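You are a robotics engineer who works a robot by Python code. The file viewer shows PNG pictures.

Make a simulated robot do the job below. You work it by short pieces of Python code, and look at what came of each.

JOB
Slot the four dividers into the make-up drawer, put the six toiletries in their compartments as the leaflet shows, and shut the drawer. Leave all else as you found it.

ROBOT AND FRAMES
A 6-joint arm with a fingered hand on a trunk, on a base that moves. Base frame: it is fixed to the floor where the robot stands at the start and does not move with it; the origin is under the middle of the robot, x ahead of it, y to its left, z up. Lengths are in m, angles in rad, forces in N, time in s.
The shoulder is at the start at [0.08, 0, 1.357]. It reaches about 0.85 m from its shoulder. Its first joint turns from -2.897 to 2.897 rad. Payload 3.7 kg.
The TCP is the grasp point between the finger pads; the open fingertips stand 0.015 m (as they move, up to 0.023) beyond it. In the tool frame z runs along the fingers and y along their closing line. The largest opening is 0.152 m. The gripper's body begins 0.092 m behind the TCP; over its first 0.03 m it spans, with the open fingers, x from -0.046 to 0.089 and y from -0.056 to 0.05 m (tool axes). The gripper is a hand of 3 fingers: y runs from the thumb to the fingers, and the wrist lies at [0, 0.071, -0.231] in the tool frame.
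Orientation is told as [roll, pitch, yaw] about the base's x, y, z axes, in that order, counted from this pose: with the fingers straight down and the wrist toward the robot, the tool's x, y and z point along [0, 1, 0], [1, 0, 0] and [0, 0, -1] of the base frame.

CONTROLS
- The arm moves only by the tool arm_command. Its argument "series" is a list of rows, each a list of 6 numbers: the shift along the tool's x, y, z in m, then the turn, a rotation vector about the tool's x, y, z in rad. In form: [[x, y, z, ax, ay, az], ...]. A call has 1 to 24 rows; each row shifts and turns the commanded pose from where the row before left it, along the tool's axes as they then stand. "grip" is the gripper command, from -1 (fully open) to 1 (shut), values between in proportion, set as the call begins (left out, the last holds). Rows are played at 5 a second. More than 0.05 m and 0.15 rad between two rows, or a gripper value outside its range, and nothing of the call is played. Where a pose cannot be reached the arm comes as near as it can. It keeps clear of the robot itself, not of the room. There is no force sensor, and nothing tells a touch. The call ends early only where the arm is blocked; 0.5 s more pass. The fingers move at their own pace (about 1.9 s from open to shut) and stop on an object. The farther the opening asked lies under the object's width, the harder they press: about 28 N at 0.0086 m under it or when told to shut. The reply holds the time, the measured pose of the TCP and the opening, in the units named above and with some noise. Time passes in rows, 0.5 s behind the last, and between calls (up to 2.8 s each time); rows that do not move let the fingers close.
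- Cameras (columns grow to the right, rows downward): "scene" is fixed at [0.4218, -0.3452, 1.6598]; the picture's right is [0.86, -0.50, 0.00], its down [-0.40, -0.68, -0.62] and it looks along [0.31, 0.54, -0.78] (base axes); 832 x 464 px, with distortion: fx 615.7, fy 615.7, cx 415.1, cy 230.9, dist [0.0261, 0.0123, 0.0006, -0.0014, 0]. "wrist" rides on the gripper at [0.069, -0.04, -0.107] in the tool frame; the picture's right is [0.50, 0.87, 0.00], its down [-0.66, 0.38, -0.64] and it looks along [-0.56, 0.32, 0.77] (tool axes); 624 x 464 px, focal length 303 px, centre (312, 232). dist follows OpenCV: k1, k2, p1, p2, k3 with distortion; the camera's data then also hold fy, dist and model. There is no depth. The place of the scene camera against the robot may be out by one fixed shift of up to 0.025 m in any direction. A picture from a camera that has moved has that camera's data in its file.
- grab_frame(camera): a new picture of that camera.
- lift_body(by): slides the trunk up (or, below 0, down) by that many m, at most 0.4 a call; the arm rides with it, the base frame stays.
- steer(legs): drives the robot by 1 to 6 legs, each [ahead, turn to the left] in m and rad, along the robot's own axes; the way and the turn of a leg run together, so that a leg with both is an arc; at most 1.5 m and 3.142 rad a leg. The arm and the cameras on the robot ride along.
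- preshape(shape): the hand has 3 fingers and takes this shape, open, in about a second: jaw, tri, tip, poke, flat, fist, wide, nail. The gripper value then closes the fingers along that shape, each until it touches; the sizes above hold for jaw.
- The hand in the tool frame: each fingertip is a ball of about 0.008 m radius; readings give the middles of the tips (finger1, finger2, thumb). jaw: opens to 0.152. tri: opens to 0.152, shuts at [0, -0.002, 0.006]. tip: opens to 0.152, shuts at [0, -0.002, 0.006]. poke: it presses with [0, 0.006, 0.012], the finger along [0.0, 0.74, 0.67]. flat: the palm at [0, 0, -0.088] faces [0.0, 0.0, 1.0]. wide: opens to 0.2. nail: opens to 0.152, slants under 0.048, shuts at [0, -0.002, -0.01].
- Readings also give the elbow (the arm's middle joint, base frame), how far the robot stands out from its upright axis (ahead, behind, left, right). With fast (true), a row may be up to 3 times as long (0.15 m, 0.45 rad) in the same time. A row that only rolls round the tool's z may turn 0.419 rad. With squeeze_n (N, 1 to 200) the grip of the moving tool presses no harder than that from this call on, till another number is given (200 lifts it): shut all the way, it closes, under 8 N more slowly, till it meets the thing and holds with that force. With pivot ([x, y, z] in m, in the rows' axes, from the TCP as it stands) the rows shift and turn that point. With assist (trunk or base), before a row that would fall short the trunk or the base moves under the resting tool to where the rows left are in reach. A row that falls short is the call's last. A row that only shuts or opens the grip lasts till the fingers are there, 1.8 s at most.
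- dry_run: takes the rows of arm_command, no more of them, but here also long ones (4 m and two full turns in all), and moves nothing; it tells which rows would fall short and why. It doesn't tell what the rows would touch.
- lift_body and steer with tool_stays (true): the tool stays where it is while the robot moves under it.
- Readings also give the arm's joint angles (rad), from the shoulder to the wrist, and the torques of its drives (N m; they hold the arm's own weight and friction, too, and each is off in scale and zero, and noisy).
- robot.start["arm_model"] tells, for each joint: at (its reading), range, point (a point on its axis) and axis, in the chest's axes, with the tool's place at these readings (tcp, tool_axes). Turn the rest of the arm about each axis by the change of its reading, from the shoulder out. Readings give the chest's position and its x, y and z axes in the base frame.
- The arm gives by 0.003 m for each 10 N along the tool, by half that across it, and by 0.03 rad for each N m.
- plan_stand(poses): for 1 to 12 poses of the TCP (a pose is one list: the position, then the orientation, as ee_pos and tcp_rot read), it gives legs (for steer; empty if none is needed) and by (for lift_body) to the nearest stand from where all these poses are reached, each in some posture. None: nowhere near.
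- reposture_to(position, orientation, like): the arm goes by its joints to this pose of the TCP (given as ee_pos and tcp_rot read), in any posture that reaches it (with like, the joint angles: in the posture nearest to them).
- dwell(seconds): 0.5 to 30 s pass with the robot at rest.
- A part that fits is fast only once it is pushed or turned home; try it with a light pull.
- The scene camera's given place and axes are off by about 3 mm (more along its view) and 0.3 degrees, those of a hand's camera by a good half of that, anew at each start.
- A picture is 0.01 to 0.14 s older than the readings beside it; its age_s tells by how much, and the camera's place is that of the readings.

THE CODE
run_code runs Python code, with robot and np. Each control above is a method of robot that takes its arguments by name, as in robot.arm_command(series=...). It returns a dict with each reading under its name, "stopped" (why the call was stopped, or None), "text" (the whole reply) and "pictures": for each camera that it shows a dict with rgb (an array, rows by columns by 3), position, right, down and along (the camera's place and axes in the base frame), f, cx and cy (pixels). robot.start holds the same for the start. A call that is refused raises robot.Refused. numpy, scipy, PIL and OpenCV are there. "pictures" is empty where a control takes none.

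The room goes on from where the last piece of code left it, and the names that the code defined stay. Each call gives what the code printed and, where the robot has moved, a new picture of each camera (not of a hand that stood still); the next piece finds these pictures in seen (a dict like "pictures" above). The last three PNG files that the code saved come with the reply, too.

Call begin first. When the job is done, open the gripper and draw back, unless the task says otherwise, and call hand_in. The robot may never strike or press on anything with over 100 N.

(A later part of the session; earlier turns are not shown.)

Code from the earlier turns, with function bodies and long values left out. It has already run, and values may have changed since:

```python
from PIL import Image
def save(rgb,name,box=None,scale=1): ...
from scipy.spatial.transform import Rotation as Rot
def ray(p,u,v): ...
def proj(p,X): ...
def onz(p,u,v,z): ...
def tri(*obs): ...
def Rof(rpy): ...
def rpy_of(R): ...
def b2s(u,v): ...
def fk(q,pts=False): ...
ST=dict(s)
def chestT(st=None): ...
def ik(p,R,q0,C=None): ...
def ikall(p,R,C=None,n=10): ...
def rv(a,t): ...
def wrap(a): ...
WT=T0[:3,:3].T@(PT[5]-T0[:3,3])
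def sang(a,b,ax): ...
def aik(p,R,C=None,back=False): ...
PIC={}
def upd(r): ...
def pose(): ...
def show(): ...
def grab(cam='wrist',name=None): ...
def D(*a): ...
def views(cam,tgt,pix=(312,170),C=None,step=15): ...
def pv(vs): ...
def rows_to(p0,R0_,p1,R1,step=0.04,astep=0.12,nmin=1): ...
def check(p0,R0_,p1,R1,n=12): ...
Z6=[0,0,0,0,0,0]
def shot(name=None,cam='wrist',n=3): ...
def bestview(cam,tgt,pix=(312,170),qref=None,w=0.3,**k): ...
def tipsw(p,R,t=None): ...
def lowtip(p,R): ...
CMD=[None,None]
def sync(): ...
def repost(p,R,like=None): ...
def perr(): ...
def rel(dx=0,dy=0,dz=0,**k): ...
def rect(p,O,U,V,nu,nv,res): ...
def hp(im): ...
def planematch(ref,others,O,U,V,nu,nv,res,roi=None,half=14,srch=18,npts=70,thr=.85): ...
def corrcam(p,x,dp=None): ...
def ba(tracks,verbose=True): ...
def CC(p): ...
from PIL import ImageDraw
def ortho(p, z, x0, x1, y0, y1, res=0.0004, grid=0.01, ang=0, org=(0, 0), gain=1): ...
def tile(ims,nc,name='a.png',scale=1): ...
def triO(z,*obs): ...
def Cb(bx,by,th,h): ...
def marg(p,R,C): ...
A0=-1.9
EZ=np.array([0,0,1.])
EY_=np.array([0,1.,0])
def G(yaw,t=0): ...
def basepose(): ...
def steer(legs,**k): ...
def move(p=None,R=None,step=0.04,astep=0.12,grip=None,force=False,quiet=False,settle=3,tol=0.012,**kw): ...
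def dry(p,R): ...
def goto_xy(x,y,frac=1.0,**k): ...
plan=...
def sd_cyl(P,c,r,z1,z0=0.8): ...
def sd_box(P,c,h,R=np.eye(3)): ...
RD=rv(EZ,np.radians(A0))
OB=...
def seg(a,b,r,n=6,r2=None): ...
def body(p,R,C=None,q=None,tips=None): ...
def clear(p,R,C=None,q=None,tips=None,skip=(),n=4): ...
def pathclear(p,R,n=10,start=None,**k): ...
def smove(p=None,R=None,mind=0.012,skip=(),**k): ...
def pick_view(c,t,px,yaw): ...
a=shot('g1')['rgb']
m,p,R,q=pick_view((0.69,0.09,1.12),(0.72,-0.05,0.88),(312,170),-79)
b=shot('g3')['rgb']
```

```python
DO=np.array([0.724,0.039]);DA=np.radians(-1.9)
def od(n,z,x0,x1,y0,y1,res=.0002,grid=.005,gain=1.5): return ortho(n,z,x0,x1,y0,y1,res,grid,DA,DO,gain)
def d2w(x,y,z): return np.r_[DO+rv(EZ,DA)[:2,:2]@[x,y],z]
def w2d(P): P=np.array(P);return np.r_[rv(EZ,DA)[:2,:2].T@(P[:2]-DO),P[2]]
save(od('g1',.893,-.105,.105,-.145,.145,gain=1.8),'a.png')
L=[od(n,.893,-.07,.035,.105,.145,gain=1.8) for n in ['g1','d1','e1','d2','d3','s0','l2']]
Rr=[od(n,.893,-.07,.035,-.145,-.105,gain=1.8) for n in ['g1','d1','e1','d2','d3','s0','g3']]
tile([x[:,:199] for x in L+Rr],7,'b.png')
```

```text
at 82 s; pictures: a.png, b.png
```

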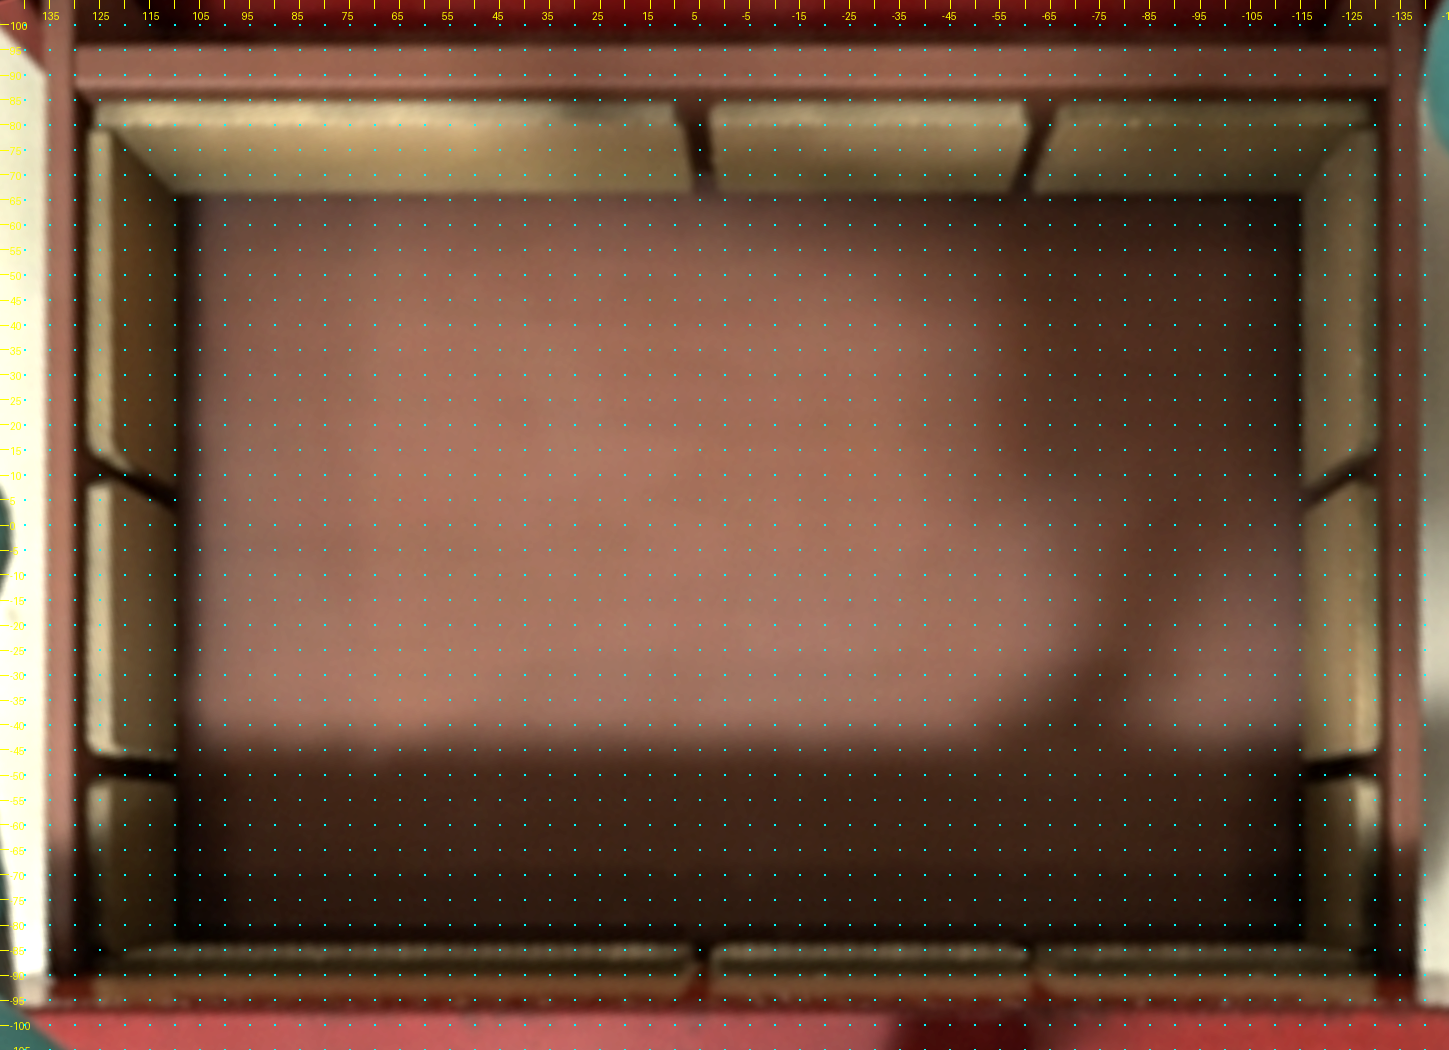

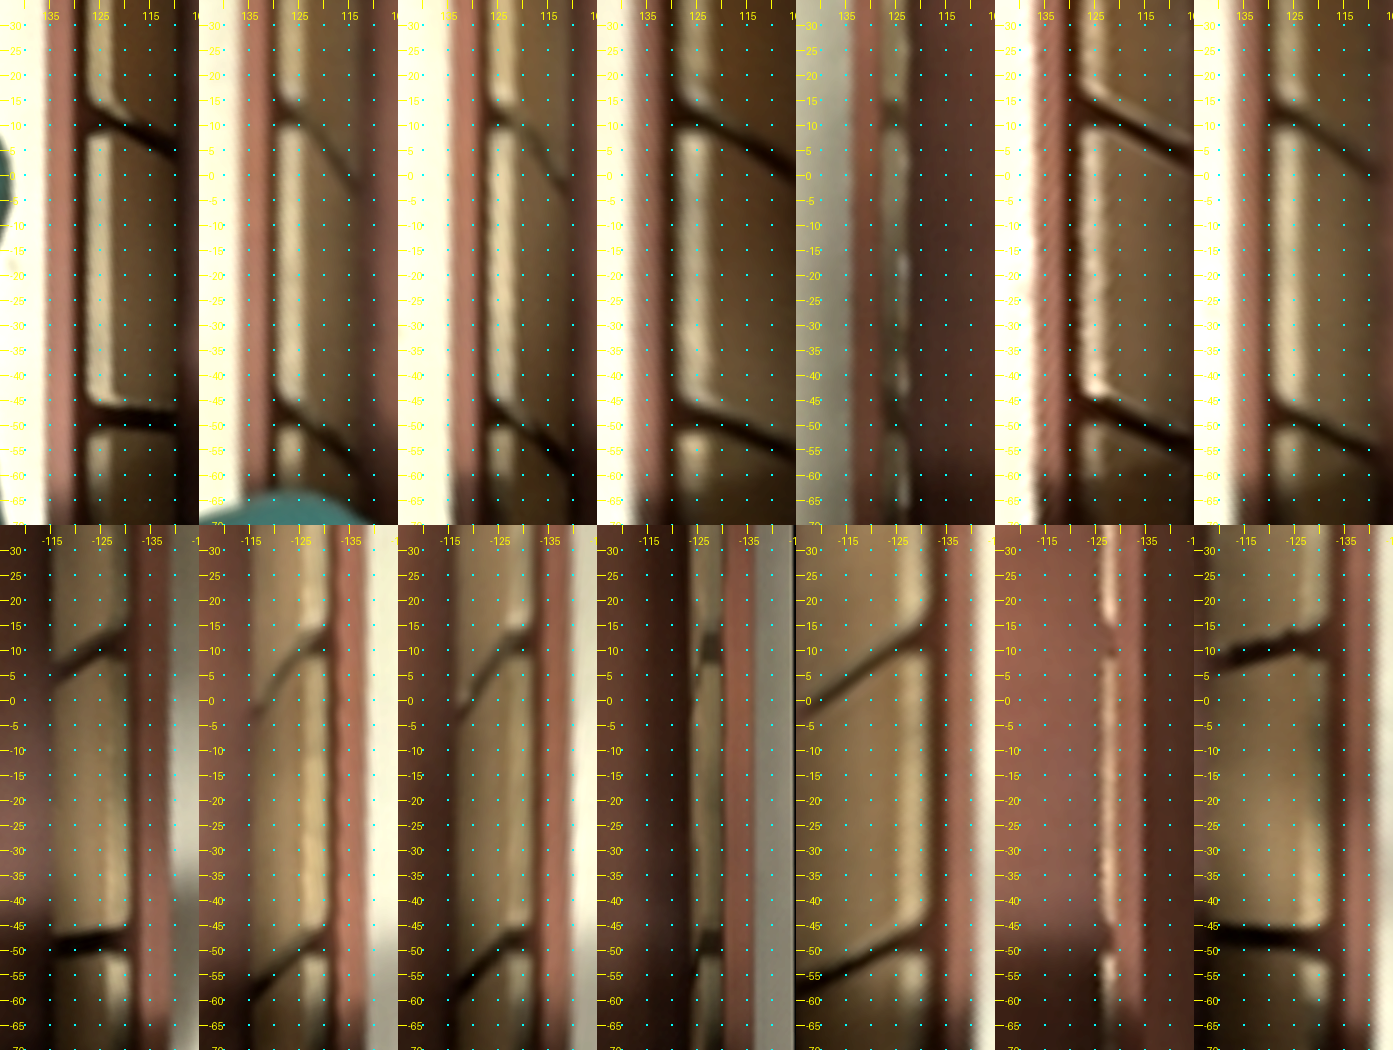

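```python
vv=['e3','r2','r1','g0','g1','d1','e1','s0']
tile([od(n,.8785,-.20,-.15,-.135,.14,gain=1.3) for n in vv[:4]],1,'a.png')
tile([od(n,.8785,-.20,-.15,-.135,.14,gain=1.3) for n in vv[4:]],1,'b.png')
tile([od(n,.893,.065,.10,-.145,.145,gain=1.6) for n in ['g1','g3','d1','d2','d3','e1','s0']],1,'c.png')
```

```text
at 82 s; pictures: a.png, b.png, c.png
```

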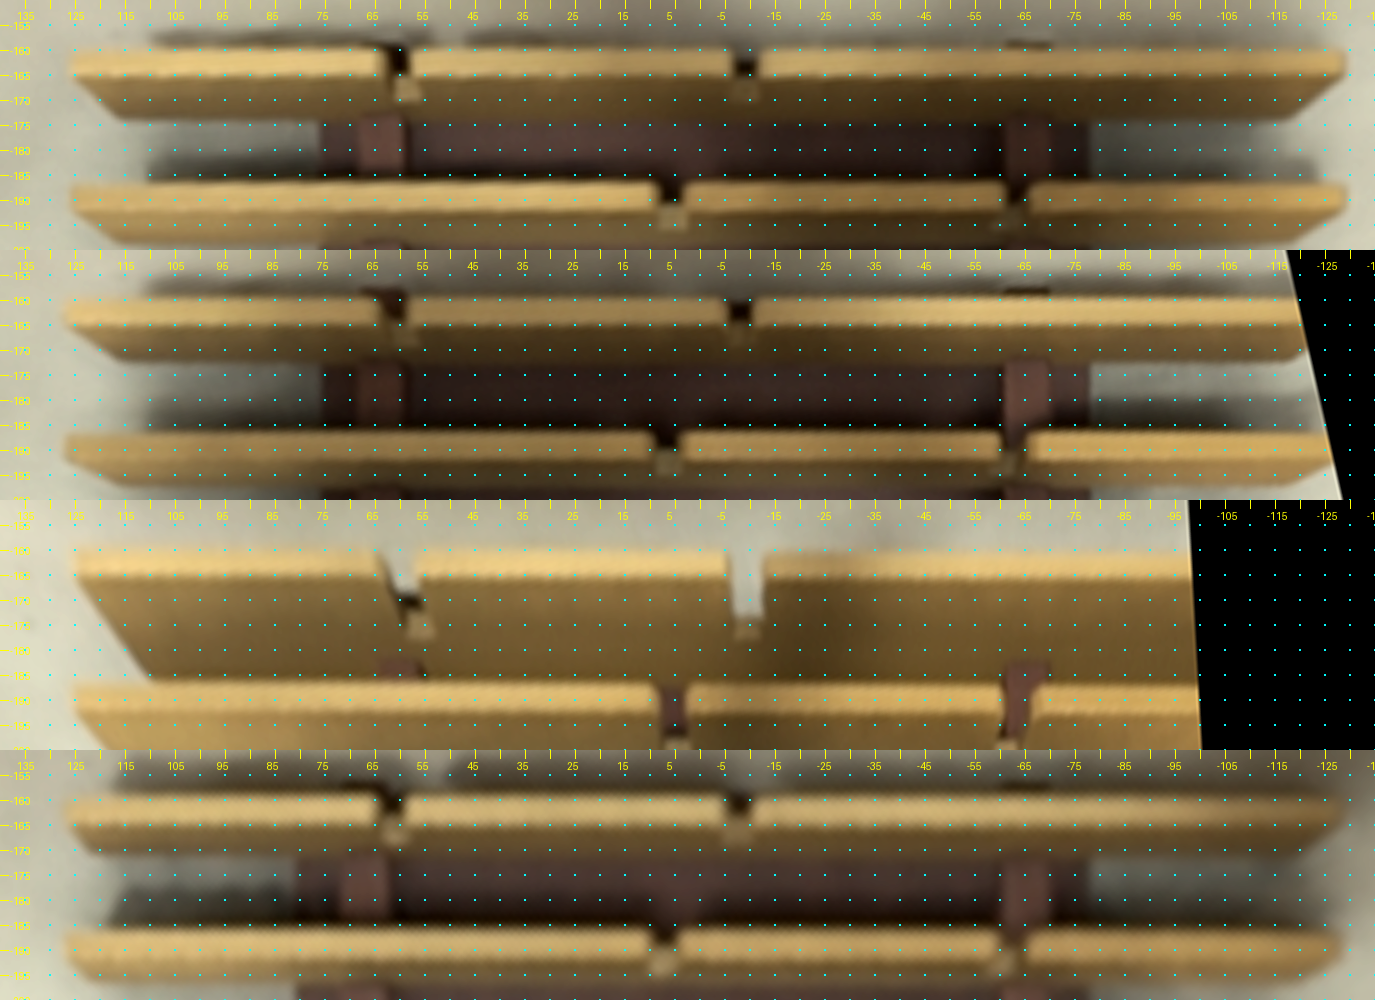

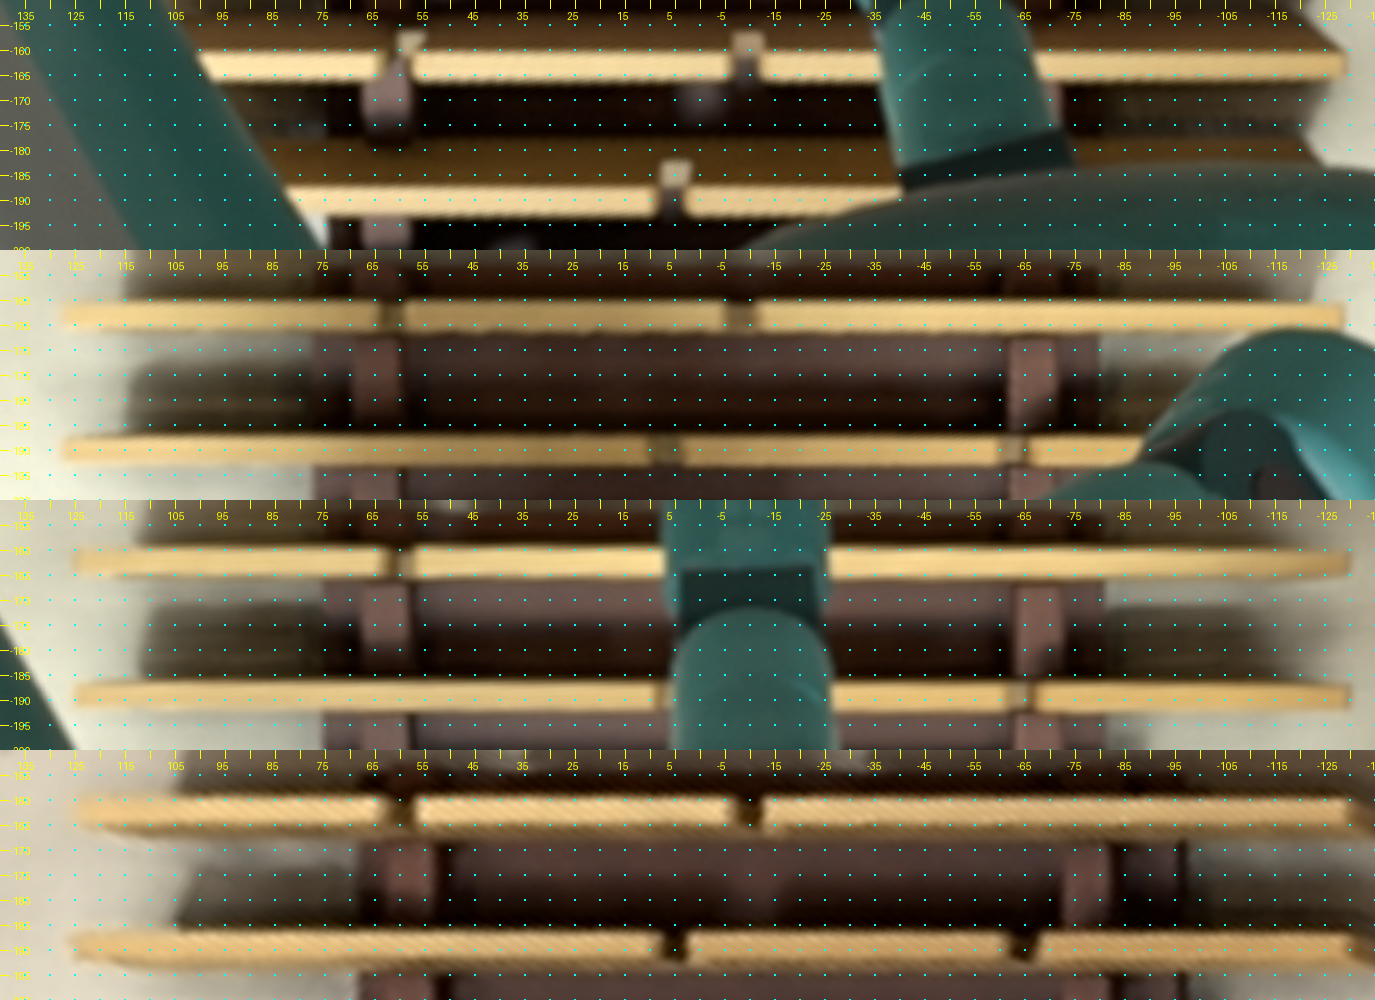

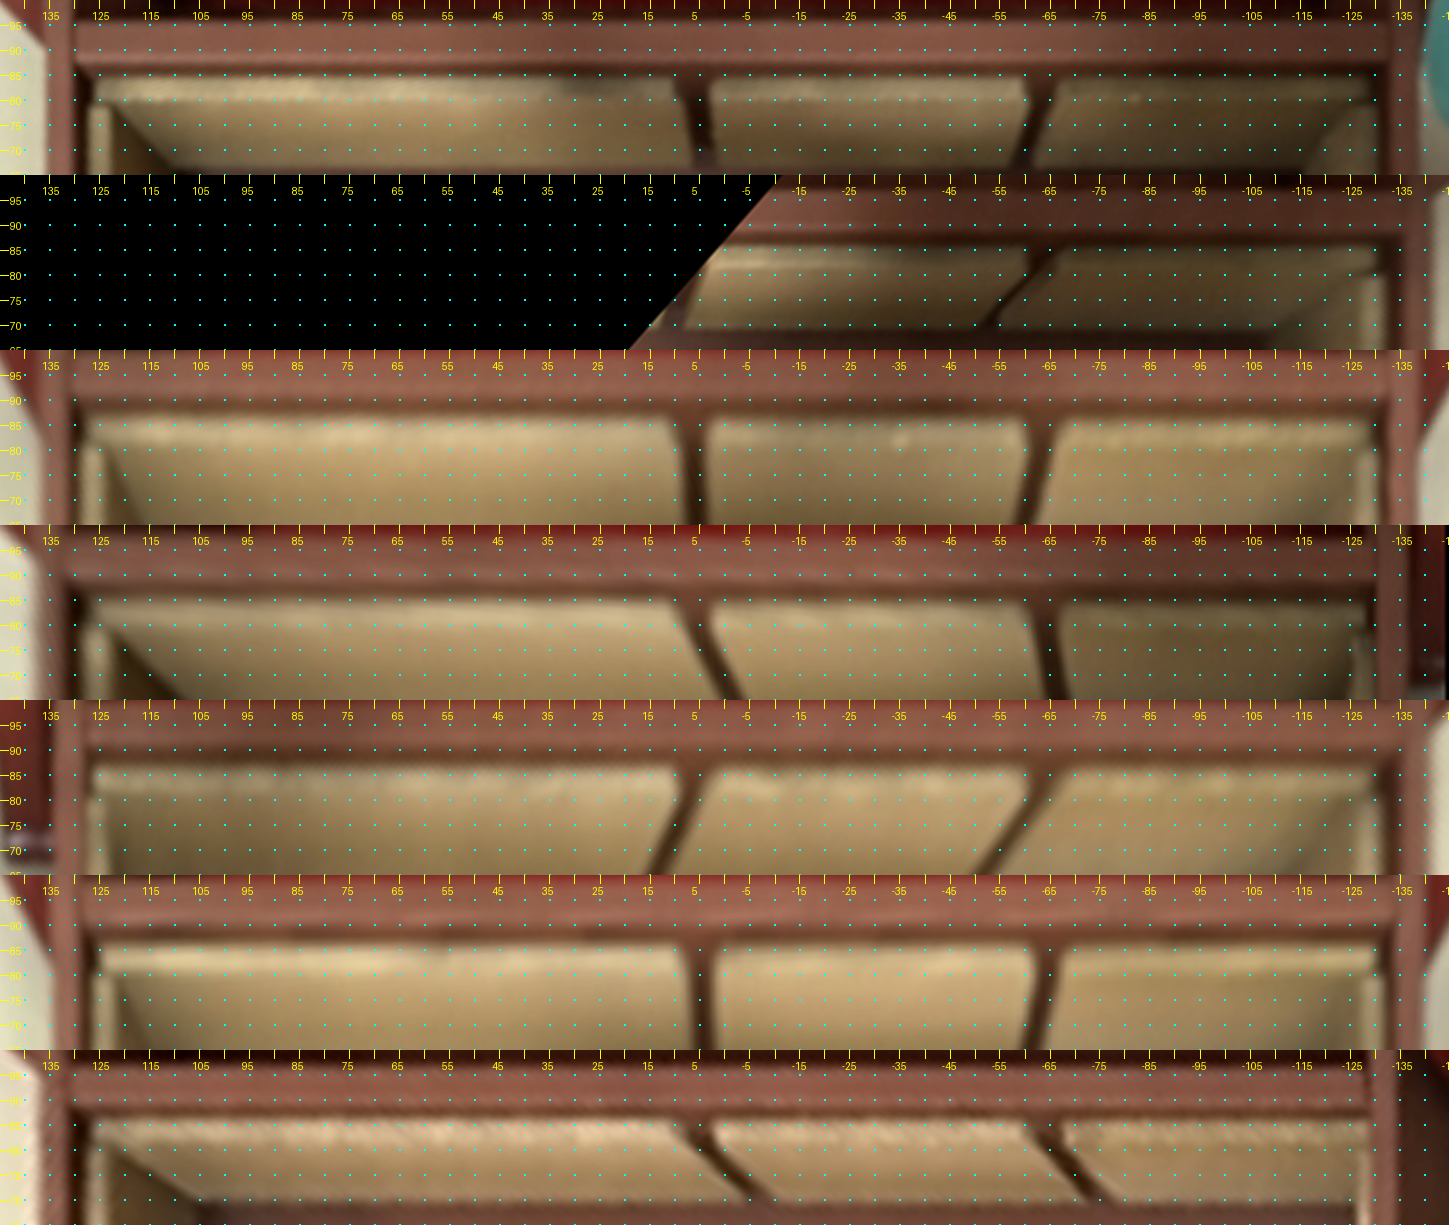

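```python
smove(CMD[0]+[0,0,0.04],quiet=True)
smove((0.56,0.06,1.02),D(25,0,-60))
def grip(g,n=10,**k):
    r=upd(robot.arm_command(series=[Z6]*n,grip=g,**k));print('w',ST['gripper_width'],ST['fingertips']);return r
grip(0.6);grip(0.75,4);grip(0.82,4)
a=shot('h0');b=shot('hs0','scene')
save(b['rgb'],'a.png',(230,150,480,400),4)
```

```text
clear [(0.067, 'fing', 'front'), (0.096, 'fing', 'brown')]
err mm [ 1.9 -0.1 -1.4] deg [-0.12 -0.25  0.07] t 84.5 ee [0.5619, 0.0599, 1.0186] rpy deg [ 25.15  -0.23 -59.93] w 0.1516 q [-0.255, 0.082, 0.0, 1.948, 0.508, -1.398, 1.857] chest [0.2518, -0.3424, 1.4792] base [0.247, -0.3428, 0.642]
w 0.0301 [[0.0197, 0.0117, 0.0053], [-0.02, 0.0113, 0.0063], [-0.0006, -0.024, 0.0056]]
w 0.0191 [[0.0152, 0.0082, 0.006], [-0.0151, 0.009, 0.0067], [0.0005, -0.0172, 0.0063]]
w 0.0136 [[0.0129, 0.0064, 0.006], [-0.0131, 0.007, 0.0062], [0.0001, -0.0151, 0.0056]]
at 92 s; pictures: scene, wrist, a.png
```

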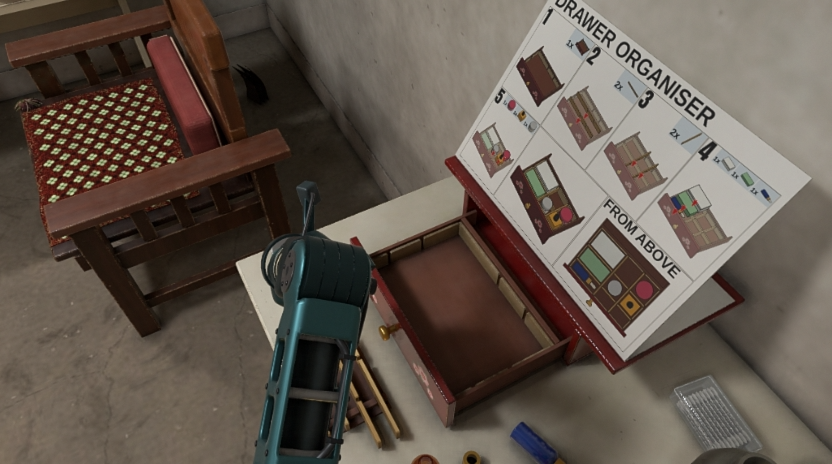

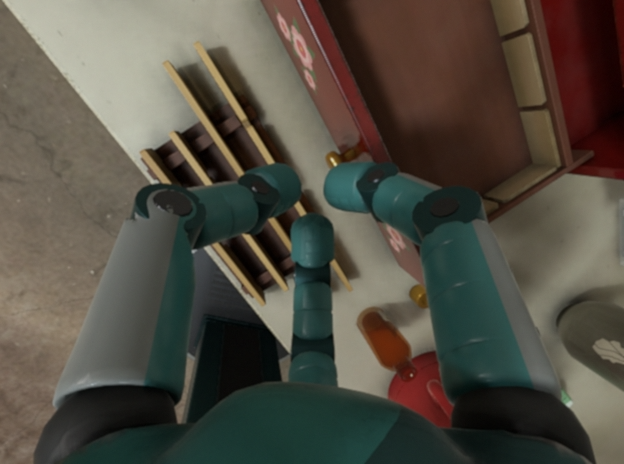

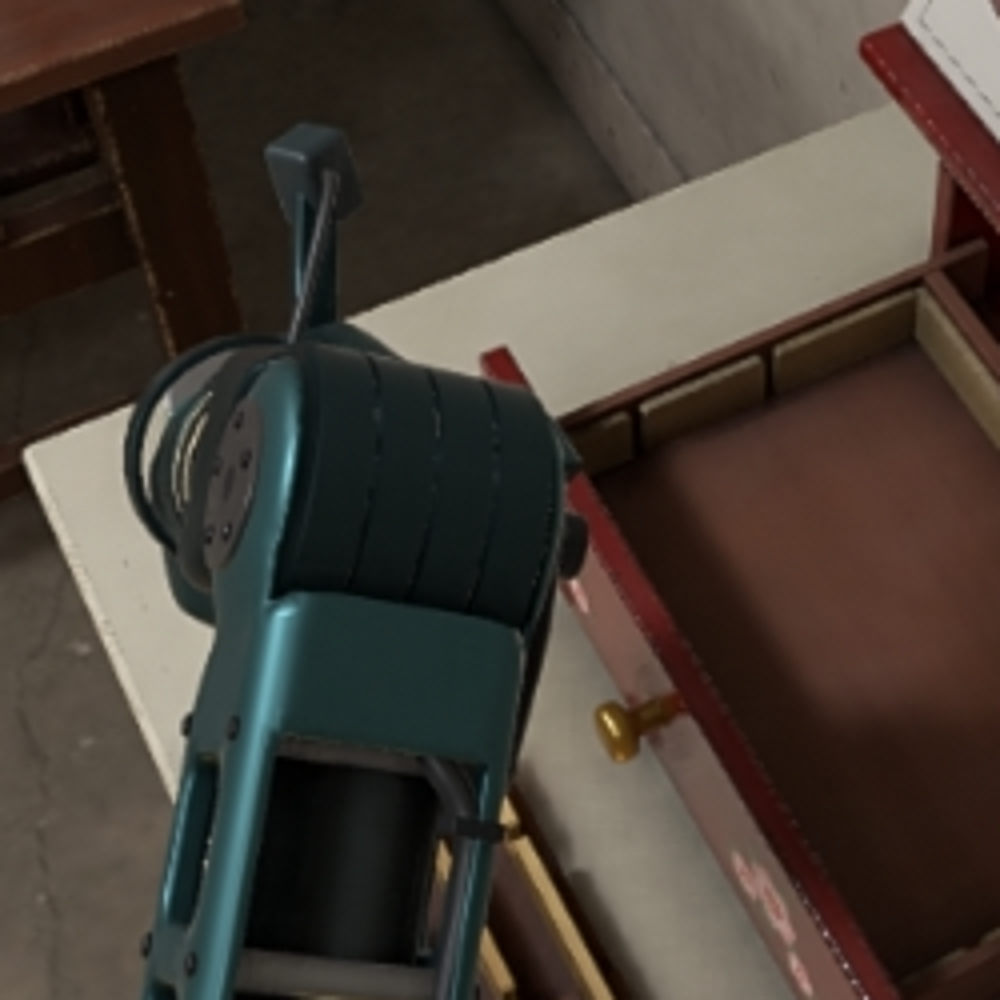

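```python
def toolcam(p):
    c=CC(p);P,R=(PIC[p] if isinstance(p,str) else p)['ee'];q=dict(c);q['position']=R.T@(c['position']-P)
    for k in('right','down','along'): q[k]=R.T@c[k]
    return q
tc=toolcam('h0');print(tc['position'])
def onx(c,u,v,x):
    o,d=ray(c,u,v);return o+d*(x-o[0])/d[0]
print('tips px',proj(tc,np.array(ST['fingertips'])))
for n,(u,v),x in [('distal',(260,187),.008),('mid',(168,203),.009),('distal outer',(255,168),0),('mid outer',(137,195),0),('prox outer',(57,395),0),('tip',(302,185),0)]:
    print(n,onx(tc,u,v,x))
print('open')
for n,(u,v),x in [('distal',(93,116),.008),('mid',(70,187),.009)]: print(n,onx(tc,u,v,x))
im=Image.fromarray(PIC['h0']['rgb']).resize((1872,1392),Image.BICUBIC);d=ImageDraw.Draw(im)
for t in np.array(ST['fingertips']):
    (u,v),=proj(tc,t);r=303*.008/((t-tc['position'])@tc['along']);d.ellipse([(u-r+.5)*3,(v-r+.5)*3,(u+r+.5)*3,(v+r+.5)*3],outline='red')
im.crop((300,350,1600,1000)).save('a.png')
```

```text
[ 0.067  -0.0384 -0.108 ]
tips px [[339.597  186.1559]
 [311.0262 226.6663]
 [282.0742 187.2572]]
distal [ 0.008  -0.0261 -0.0144]
mid [ 0.009  -0.0487 -0.0422]
distal outer [ 0.     -0.0286  0.0105]
mid outer [ 0.     -0.0584 -0.0339]
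prox outer [ 0.     -0.0486 -0.0868]
tip [ 0.     -0.0055  0.0156]
open
distal [ 0.008  -0.0788 -0.018 ]
mid [ 0.009  -0.0675 -0.0497]
at 92 s; pictures: a.png
```

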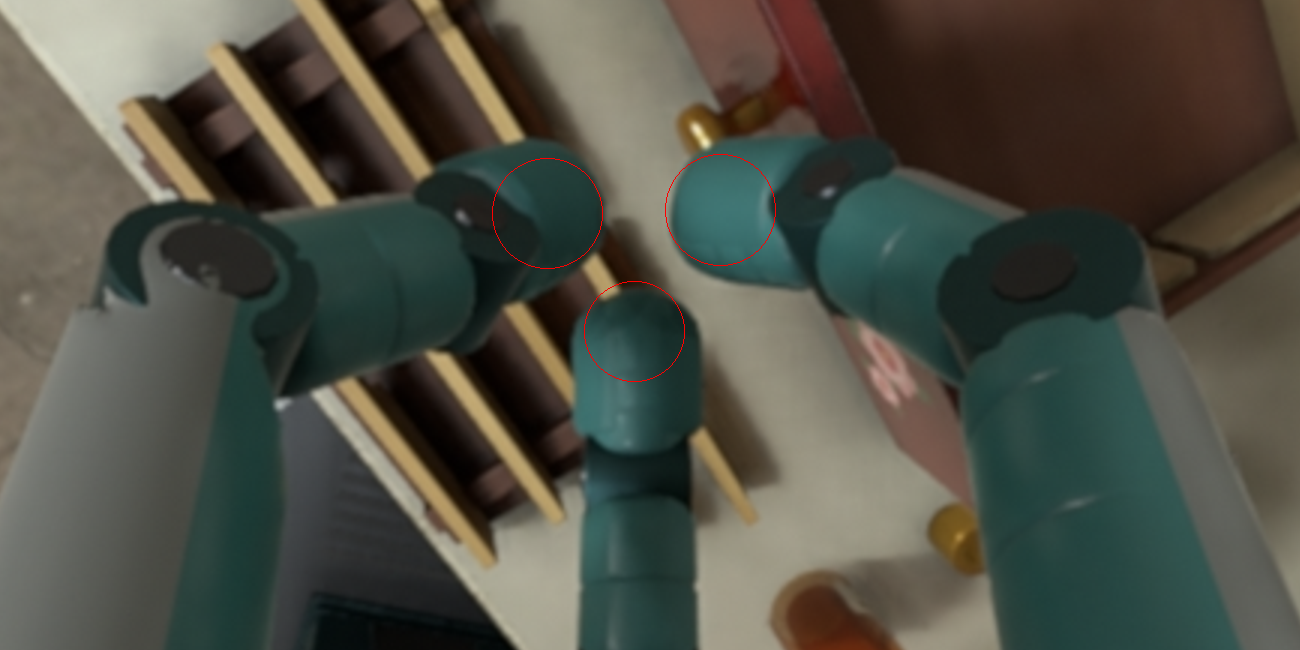

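```python
def fingers(tips):
    out=[]
    for t in tips:
        r=np.hypot(t[0],t[1]);u=np.array([t[0]/r,t[1]/r,0]);f=(r-.015)/(.084-.015)
        dj=u*(.026+f*.053)+EZ*(-.0144-f*.004);mj=u*(.0487+f*.019)+EZ*(-.0422-f*.0075);b=u*.037+EZ*-.092
        out.append((t,dj,mj,b))
    return out
def body(p,R,C=None,q=None,tips=None):
    C=chestT() if C is None else C;p=np.array(p,float)
    if q is None:
        o=aik(p,R,C)
        if not o: return None
        q=o[0][1]
    T,P=fk(q,True);P=P@C[:3,:3].T+C[:3,3];w=p+R@WT
    B={'upper':seg(P[1],P[3],.065),'fore':seg(P[3],w,.06,r2=.05),'wrist':seg(w,p+R@[0,0.0,-.135],.05,4),'palm':[(p+R@[0,0,-.125],.052)],'cam':[(p+R@[.072,-.042,-.115],.025)]}
    tips=np.array(ST['fingertips']) if tips is None else np.array(tips)
    f=[]
    for t,dj,mj,b in fingers(tips):
        t,dj,mj,b=[p+R@x for x in (t,dj,mj,b)]
        f+=seg(t,dj,.008,4,.0095)+seg(dj,mj,.0095,6,.0105)+seg(mj,b,.0105,7,.012)
    B['fing']=f
    return B
def tipsfor(w):
    r=w/2+.008;return np.array([[r*.866,r*.5,.006],[-r*.866,r*.5,.006],[0,-r,.006]])
def gw(w): return 1-2*w/0.1516
OB['front']=lambda P:sd_box(P,d2w(-.096,-.0014,.90),(.006,.145,.04),RD)
OB['knob']=lambda P:sd_box(P,d2w(-.115,-.0014,.90),(.014,.011,.011),RD)
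R4=D(0,0,A0)
for z,t in [(.8795,0),(.89,0),(.9,0),(.92,0),(.92,5),(.95,10),(.97,15),(1.0,25)]:
    p=d2w(-.159,.015,z);R=rv(RD[:,1],np.radians(-t))@R4
    print(z,t,R[:,2],marg(p,R,chestT()),aik(p,R)[0][1] if aik(p,R) else None,clear(p,R,n=2))
```

```text
0.8795 0 [ 0.  0. -1.] 0.04520762753125962 [-0.1931  0.7019  0.      0.4815  0.5139 -1.6676  0.7867] [(0.004, 'fing', 'knob'), (0.024, 'fing', 'front')]
0.89 0 [ 0.  0. -1.] 0.10896308163600654 [-0.1931  0.6567  0.      0.618   0.5201 -1.747   0.8322] [(0.005, 'fing', 'knob'), (0.024, 'fing', 'front')]
0.9 0 [ 0.  0. -1.] 0.16858611967779602 [-0.1931  0.6298  0.      0.7117  0.527  -1.8048  0.8663] [(0.008, 'fing', 'knob'), (0.024, 'fing', 'front')]
0.92 0 [ 0.  0. -1.] 0.10782656998755935 [-0.1931  0.596   0.      0.8553  0.5432 -1.8993  0.9245] [(0.015, 'fing', 'knob'), (0.03, 'fing', 'front')]
0.92 5 [ 0.0871 -0.0029 -0.9962] 0.112326719344924 [-0.2266  0.5327  0.      0.9911  0.4932 -1.8948  0.9691] [(0.015, 'fing', 'knob'), (0.033, 'fing', 'front')]
0.95 10 [ 0.1736 -0.0058 -0.9848] 0.02175873483230939 [-0.2626  0.4729  0.      1.2229  0.4549 -1.9854  1.059 ] [(0.033, 'fing', 'knob'), (0.041, 'fing', 'front')]
0.97 15 [ 0.2587 -0.0086 -0.9659] -0.01985353305342752 [-0.3011  0.4357  0.      1.3678  0.3997 -2.027   1.1104] [(0.047, 'fing', 'front'), (0.051, 'fing', 'knob')]
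1.0 25 [ 0.4224 -0.014  -0.9063] -0.05463083933171564 [-0.3846  0.3827  0.      1.5621  0.2584 -2.0618  1.1654] [(0.067, 'fing', 'front'), (0.08, 'fing', 'knob')]
at 92 s; pictures: none, as the robot has not moved
```

```python
def lift(by,**k):
    r=upd(robot.lift_body(by=float(by),**k))
    if r.get('stopped'): print(r['text'])
    upd(robot.dwell(seconds=0.6));sync();show();return r
def liftto(h,**k): return lift(h-ST['chest position'][2],**k)
def fine(p,R,n=3,tolp=.0004,tolr=.0015,quiet=False,**k):
    # close the loop on the measured pose (free air only)
    p=np.array(p,float)
    for i in range(n):
        pm,Rm=pose();e=p-pm;er=Rot.from_matrix(R@Rm.T).as_rotvec()
        if np.abs(e).max()<tolp and np.abs(er).max()<tolr: break
        move(CMD[0]+e,Rot.from_rotvec(er).as_matrix()@CMD[1],quiet=True,force=True,settle=4,**k)
    pm,Rm=pose()
    if not quiet: print('fine: err mm',np.round((pm-p)*1000,1),'deg',np.round(np.degrees(Rot.from_matrix(Rm@R.T).as_rotvec()),2),'drawer xyz',np.round(w2d(pm)*1000,1),'chest',ST['chest position'])
liftto(1.472)
grip(gw(.02),4)
Ra=rv(RD[:,1],np.radians(-12))@D(0,0,-25)
pa=d2w(-.175,.015,.94);pb=d2w(-.160,.015,.912)
print(check(*CMD,pa,Ra),check(pa,Ra,pb,R4),pathclear(pa,Ra),pathclear(pb,R4,start=(pa,Ra)))
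```

```text
t 92.9 ee [0.5617, 0.058, 1.0113] rpy deg [ 25.1   -0.23 -60.16] w 0.0136 q [-0.255, 0.08, 0.0, 1.941, 0.51, -1.391, 1.852] chest [0.2503, -0.3422, 1.4751] base [0.247, -0.3428, 0.642]
w 0.0199 [[0.0161, 0.0087, 0.0054], [-0.0162, 0.0092, 0.0057], [0.0009, -0.0173, 0.0066]]
(np.float64(0.23692618663470766), np.float64(0.06248740756024862)) (np.float64(0.12028104372410264), np.float64(0.07883740593589894)) [(0.036, 'fing', 'knob'), (0.048, 'fing', 'front'), (0.082, 'fing', 'table'), (0.105, 'palm', 'front')] [(0.011, 'fing', 'knob'), (0.026, 'fing', 'front'), (0.057, 'fing', 'table'), (0.061, 'palm', 'front')]
at 94 s; pictures: scene, wrist
```

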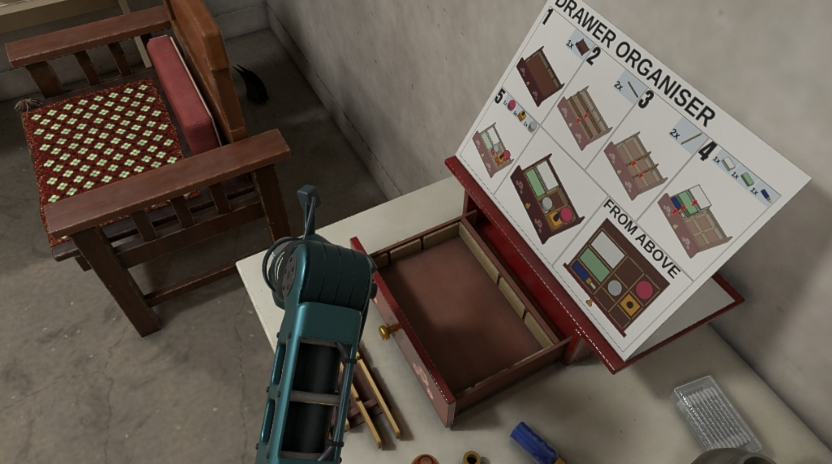

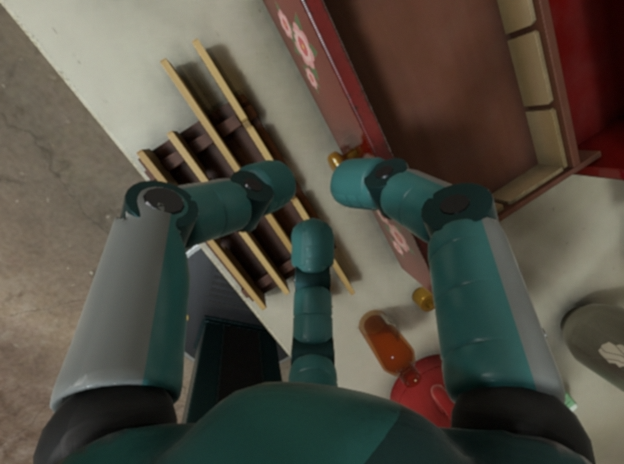

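```python
move(pa,Ra,step=.025,astep=.08);move(pb,R4,step=.01,astep=.06)
fine(pb,R4)
def boxlines(c,h,R=RD):
    c=np.array(c);V=[c+R@(np.array(h)*[a,b,d]) for a in(-1,1) for b in(-1,1) for d in(-1,1)]
    return [(V[i],V[j]) for i in range(8) for j in range(i) if bin(i^j).count('1')==1]
def overlay(p,lines,name='a.png',scale=2.5,box=None,gain=1,cols=None,cam=None):
    p=PIC[p] if isinstance(p,str) else p;c=cam or CC(p)
    im=Image.fromarray(np.clip(p['rgb']*float(gain),0,255).astype(np.uint8));im=im.resize((int(im.width*scale),int(im.height*scale)),Image.BICUBIC);d=ImageDraw.Draw(im)
    for i,(a,b) in enumerate(lines):
        P=np.linspace(a,b,24);ok=(P-c['position'])@c['along']>.02
        uv=(proj(c,P[ok])+.5)*scale if ok.sum()>1 else []
        if len(uv)>1: d.line([tuple(x) for x in uv],fill=(cols[i] if cols else (0,255,0)),width=1)
    if box: im=im.crop([x*scale for x in box])
    if name: im.save(name)
    return np.array(im)
def toplines(x,L=.255,z=.8785,yc=-.0014,t=.005): return [(d2w(x+s*t/2,yc-L/2,z),d2w(x+s*t/2,yc+L/2,z)) for s in(-1,1)]+[(d2w(x-t/2,yc+s*L/2,z),d2w(x+t/2,yc+s*L/2,z)) for s in(-1,1)]
shot('h1');overlay('h1',toplines(-.1625)+toplines(-.1893)+toplines(-.2161,.171)+toplines(-.2429,.171))
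```

```text
err mm [-1.9  0.9  0.4] deg [ 0.33  0.06 -0.04] t 96.5 ee [0.5477, 0.0607, 0.9404] rpy deg [  5.04 -10.83 -25.55] w 0.0199 q [-0.283, 0.339, 0.0, 1.417, 0.525, -1.766, 1.429] chest [0.2502, -0.3424, 1.4751] base [0.247, -0.3428, 0.642]
err mm [-1.3  1.5 -0.1] deg [ 0.    0.11 -0.05] t 98.8 ee [0.5633, 0.0608, 0.9119] rpy deg [ 0.    0.11 -1.95] w 0.0199 q [-0.195, 0.602, 0.0, 0.826, 0.545, -1.878, 0.915] chest [0.25, -0.3424, 1.4751] base [0.247, -0.3428, 0.642]
fine: err mm [ 1.   1.  -0.4] deg [ 0.57 -0.02  0.41] drawer xyz [-159.    16.   911.6] chest [0.2503, -0.3422, 1.4751]
at 102 s; pictures: scene, wrist, a.png
```

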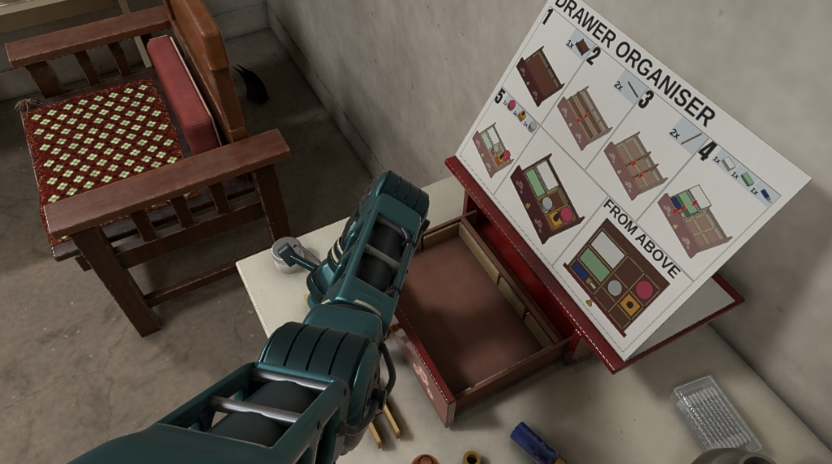

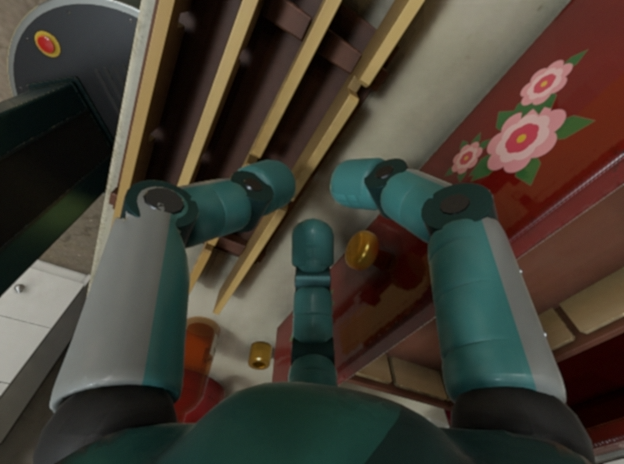

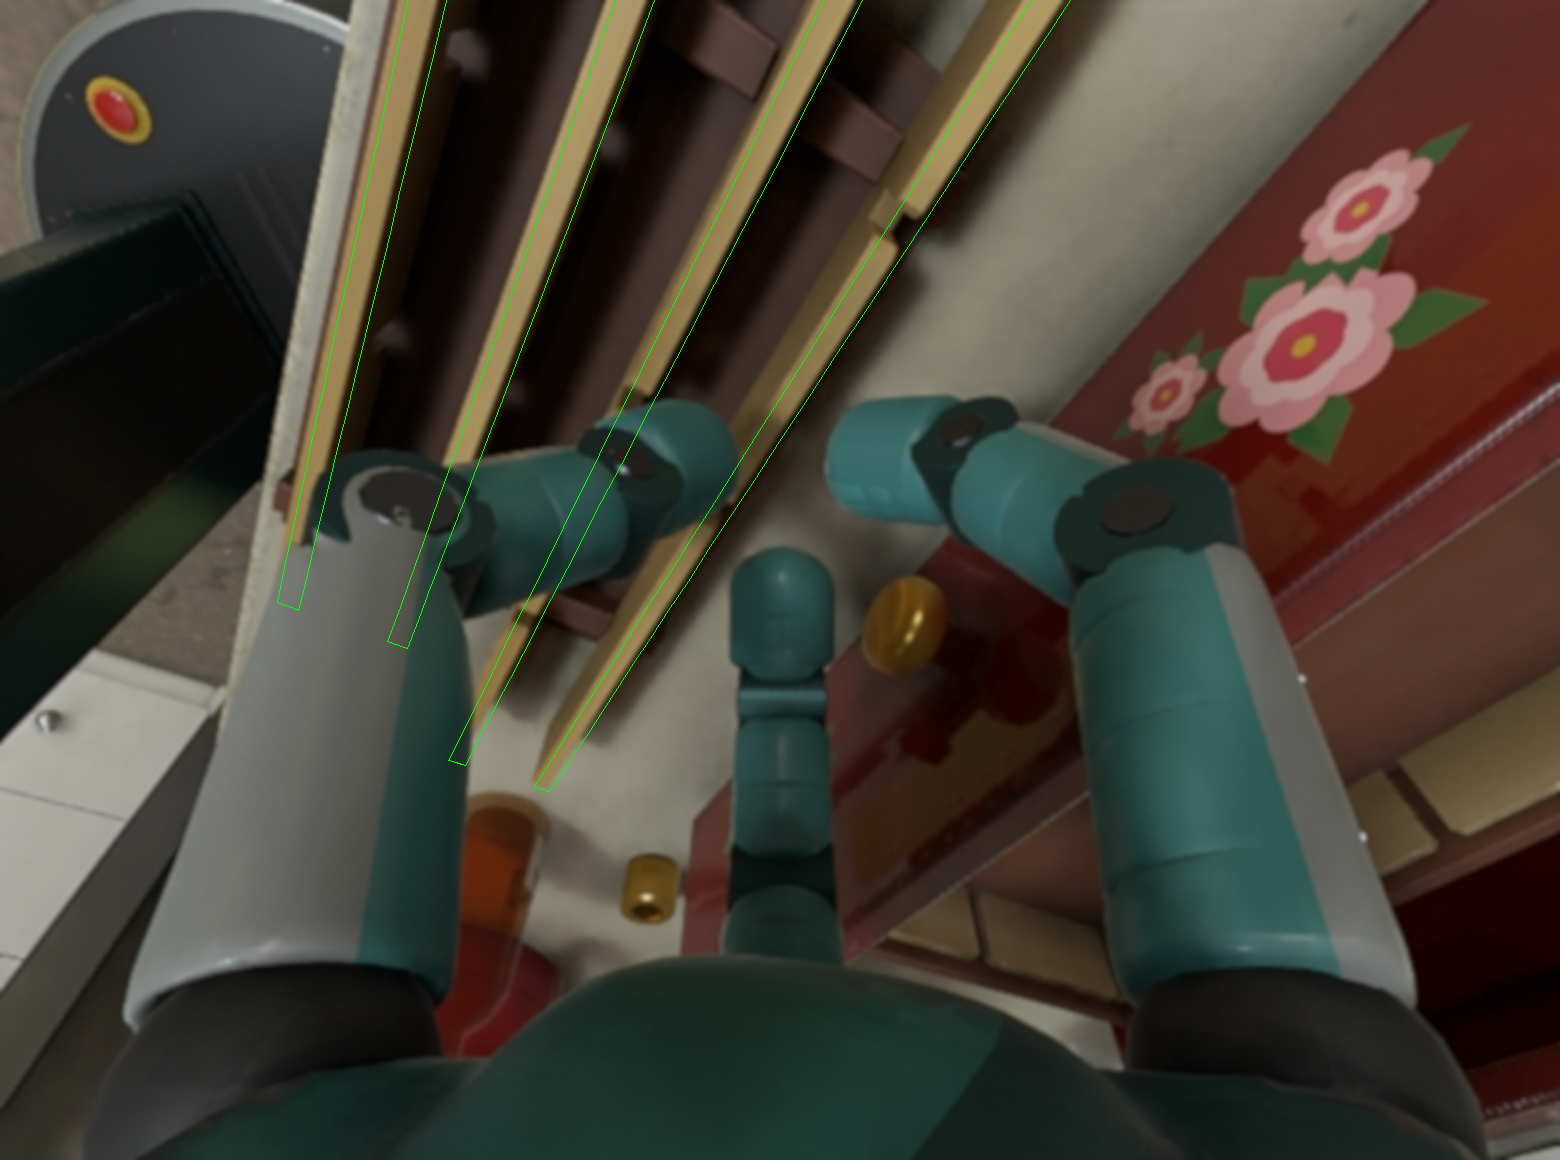

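```python
def e6(p,R):
    pm,Rm=pose();return np.r_[(pm-p)*1000,np.degrees(Rot.from_matrix(Rm@R.T).as_rotvec())].round(2)
print('cmd-target',((CMD[0]-pb)*1000).round(1),np.degrees(Rot.from_matrix(CMD[1]@R4.T).as_rotvec()).round(2))
for i in range(3):
    upd(robot.dwell(seconds=1));print('dwell',e6(pb,R4),ST['joint angles'])
move(pb,R4,quiet=True);print('cmd=target',e6(pb,R4),ST['joint angles'])
for i in range(2):
    upd(robot.dwell(seconds=1));print('dwell',e6(pb,R4))
for k in range(3):
    move(pb+[0,0,-.003*(k+1)],R4,quiet=True);print('down',e6(*CMD),ST['joint angles'],ST['chest position'])
```

```text
cmd-target [ 1.  -0.2  0.7] [-0.01 -0.34  0.14]
dwell [ 1.01  1.   -0.4   0.57 -0.02  0.41] [-0.192, 0.597, 0.0, 0.838, 0.541, -1.883, 0.904]
dwell [ 1.01  1.   -0.4   0.57 -0.02  0.41] [-0.192, 0.597, 0.0, 0.838, 0.541, -1.883, 0.904]
dwell [ 1.01  1.   -0.4   0.57 -0.02  0.41] [-0.192, 0.597, 0.0, 0.838, 0.541, -1.883, 0.904]
cmd=target [-1.79 -0.2   0.    0.35  0.22  0.07] [-0.194, 0.597, 0.0, 0.838, 0.543, -1.885, 0.913]
dwell [-1.69 -0.1   0.    0.35  0.22  0.07]
dwell [-1.69 -0.1   0.    0.35  0.22  0.07]
down [-0.29  0.1  -1.    0.35  0.22  0.07] [-0.195, 0.599, 0.0, 0.829, 0.543, -1.88, 0.911] [0.2509, -0.3419, 1.4732]
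down [-0.49  1.1   0.4   0.35  0.16  0.07] [-0.195, 0.606, 0.0, 0.805, 0.539, -1.866, 0.902] [0.2508, -0.3419, 1.4733]
down [-0.99  0.1   0.5   0.35  0.16  0.07] [-0.195, 0.611, 0.0, 0.784, 0.538, -1.85, 0.894] [0.2509, -0.3419, 1.4733]
at 111 s; pictures: scene, wrist
```

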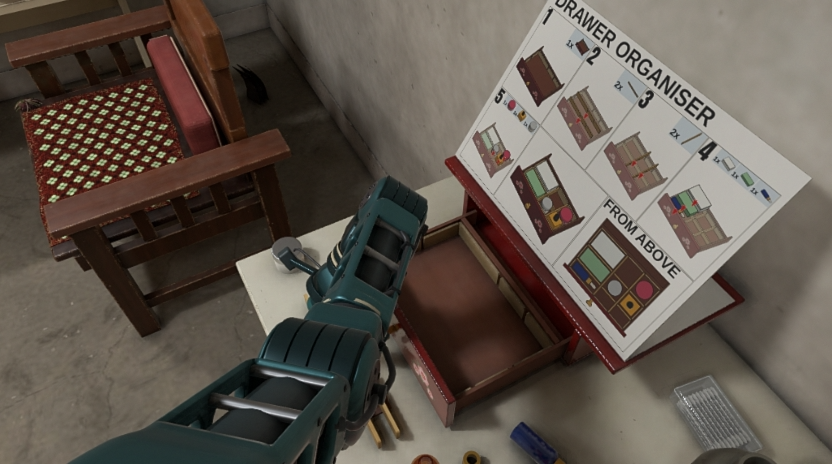

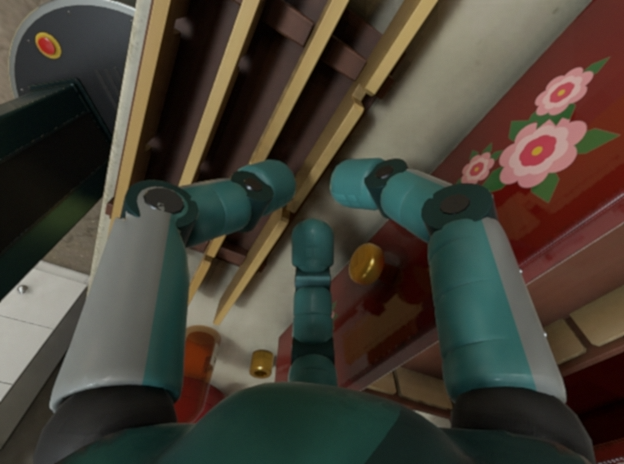

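```python
def creep(p,R,dz=.003,gain=.5,stop=.0025,verbose=True,rg=.3,**k):
    # go to p in small steps along z, trimming the command by the measured error
    p=np.array(p,float);z0=pose()[0][2];n=max(1,int(np.ceil(abs(p[2]-z0)/dz-1e-6)))
    cur=np.r_[p[:2],z0];off=CMD[0]-pose()[0];off=np.clip(off,-.002,.002)*0.5;offr=np.zeros(3)
    for i in range(1,n+1):
        cur=np.r_[p[:2],z0+(p[2]-z0)*i/n]
        move(cur+off,Rot.from_rotvec(offr).as_matrix()@R,quiet=True,force=True,settle=1,step=.004,astep=.03,**k)
        pm,Rm=pose();e=cur-pm;er=Rot.from_matrix(R@Rm.T).as_rotvec()
        if verbose: print('z %.1f'%(cur[2]*1000),e6(cur,R),'cmd off',(off*1000).round(1),'tq',ST['joint torques'])
        if stop and -e[2]>stop: print('held up');return False
        off[:2]=np.clip(off[:2]+gain*e[:2],-.003,.003);offr=np.clip(offr+rg*er,-.01,.01)
    return True
pg=d2w(-.1573,.015,.8795)
creep(pg+[0,0,.009],R4)
shot('h2');overlay('h2',toplines(-.1625)+toplines(-.1893),scale=4,box=(170,60,450,340));print(w2d(pose()[0]))
```

```text
z 900.5 [-1.28  1.49 -1.5   0.35  0.22  0.07] cmd off [ 0.5 -0.1 -0.2] tq [1.43, 14.82, -1.24, 4.23, 0.31, -0.35, 0.0]
z 897.5 [-0.98 -0.11 -1.9   0.35  0.16  0.07] cmd off [ 1.1 -0.8 -0.2] tq [1.0, 14.13, -1.05, 3.93, 0.34, -0.42, 0.01]
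z 894.5 [ 0.62 -1.81 -2.    0.24  0.22  0.07] cmd off [ 1.6 -0.7 -0.2] tq [1.32, 15.14, -1.06, 3.69, 0.35, -0.36, 0.03]
z 891.5 [-0.68  2.39 -1.1   0.24  0.22  0.07] cmd off [ 1.3  0.2 -0.2] tq [0.83, 15.14, -1.06, 3.94, 0.35, -0.46, 0.05]
z 888.5 [ 0.02 -0.71 -0.9   0.35  0.22  0.07] cmd off [ 1.7 -1.  -0.2] tq [1.29, 14.81, -1.06, 3.77, 0.34, -0.42, 0.05]
[-0.1573  0.0143  0.8876]
at 114 s; pictures: scene, wrist, a.png
```

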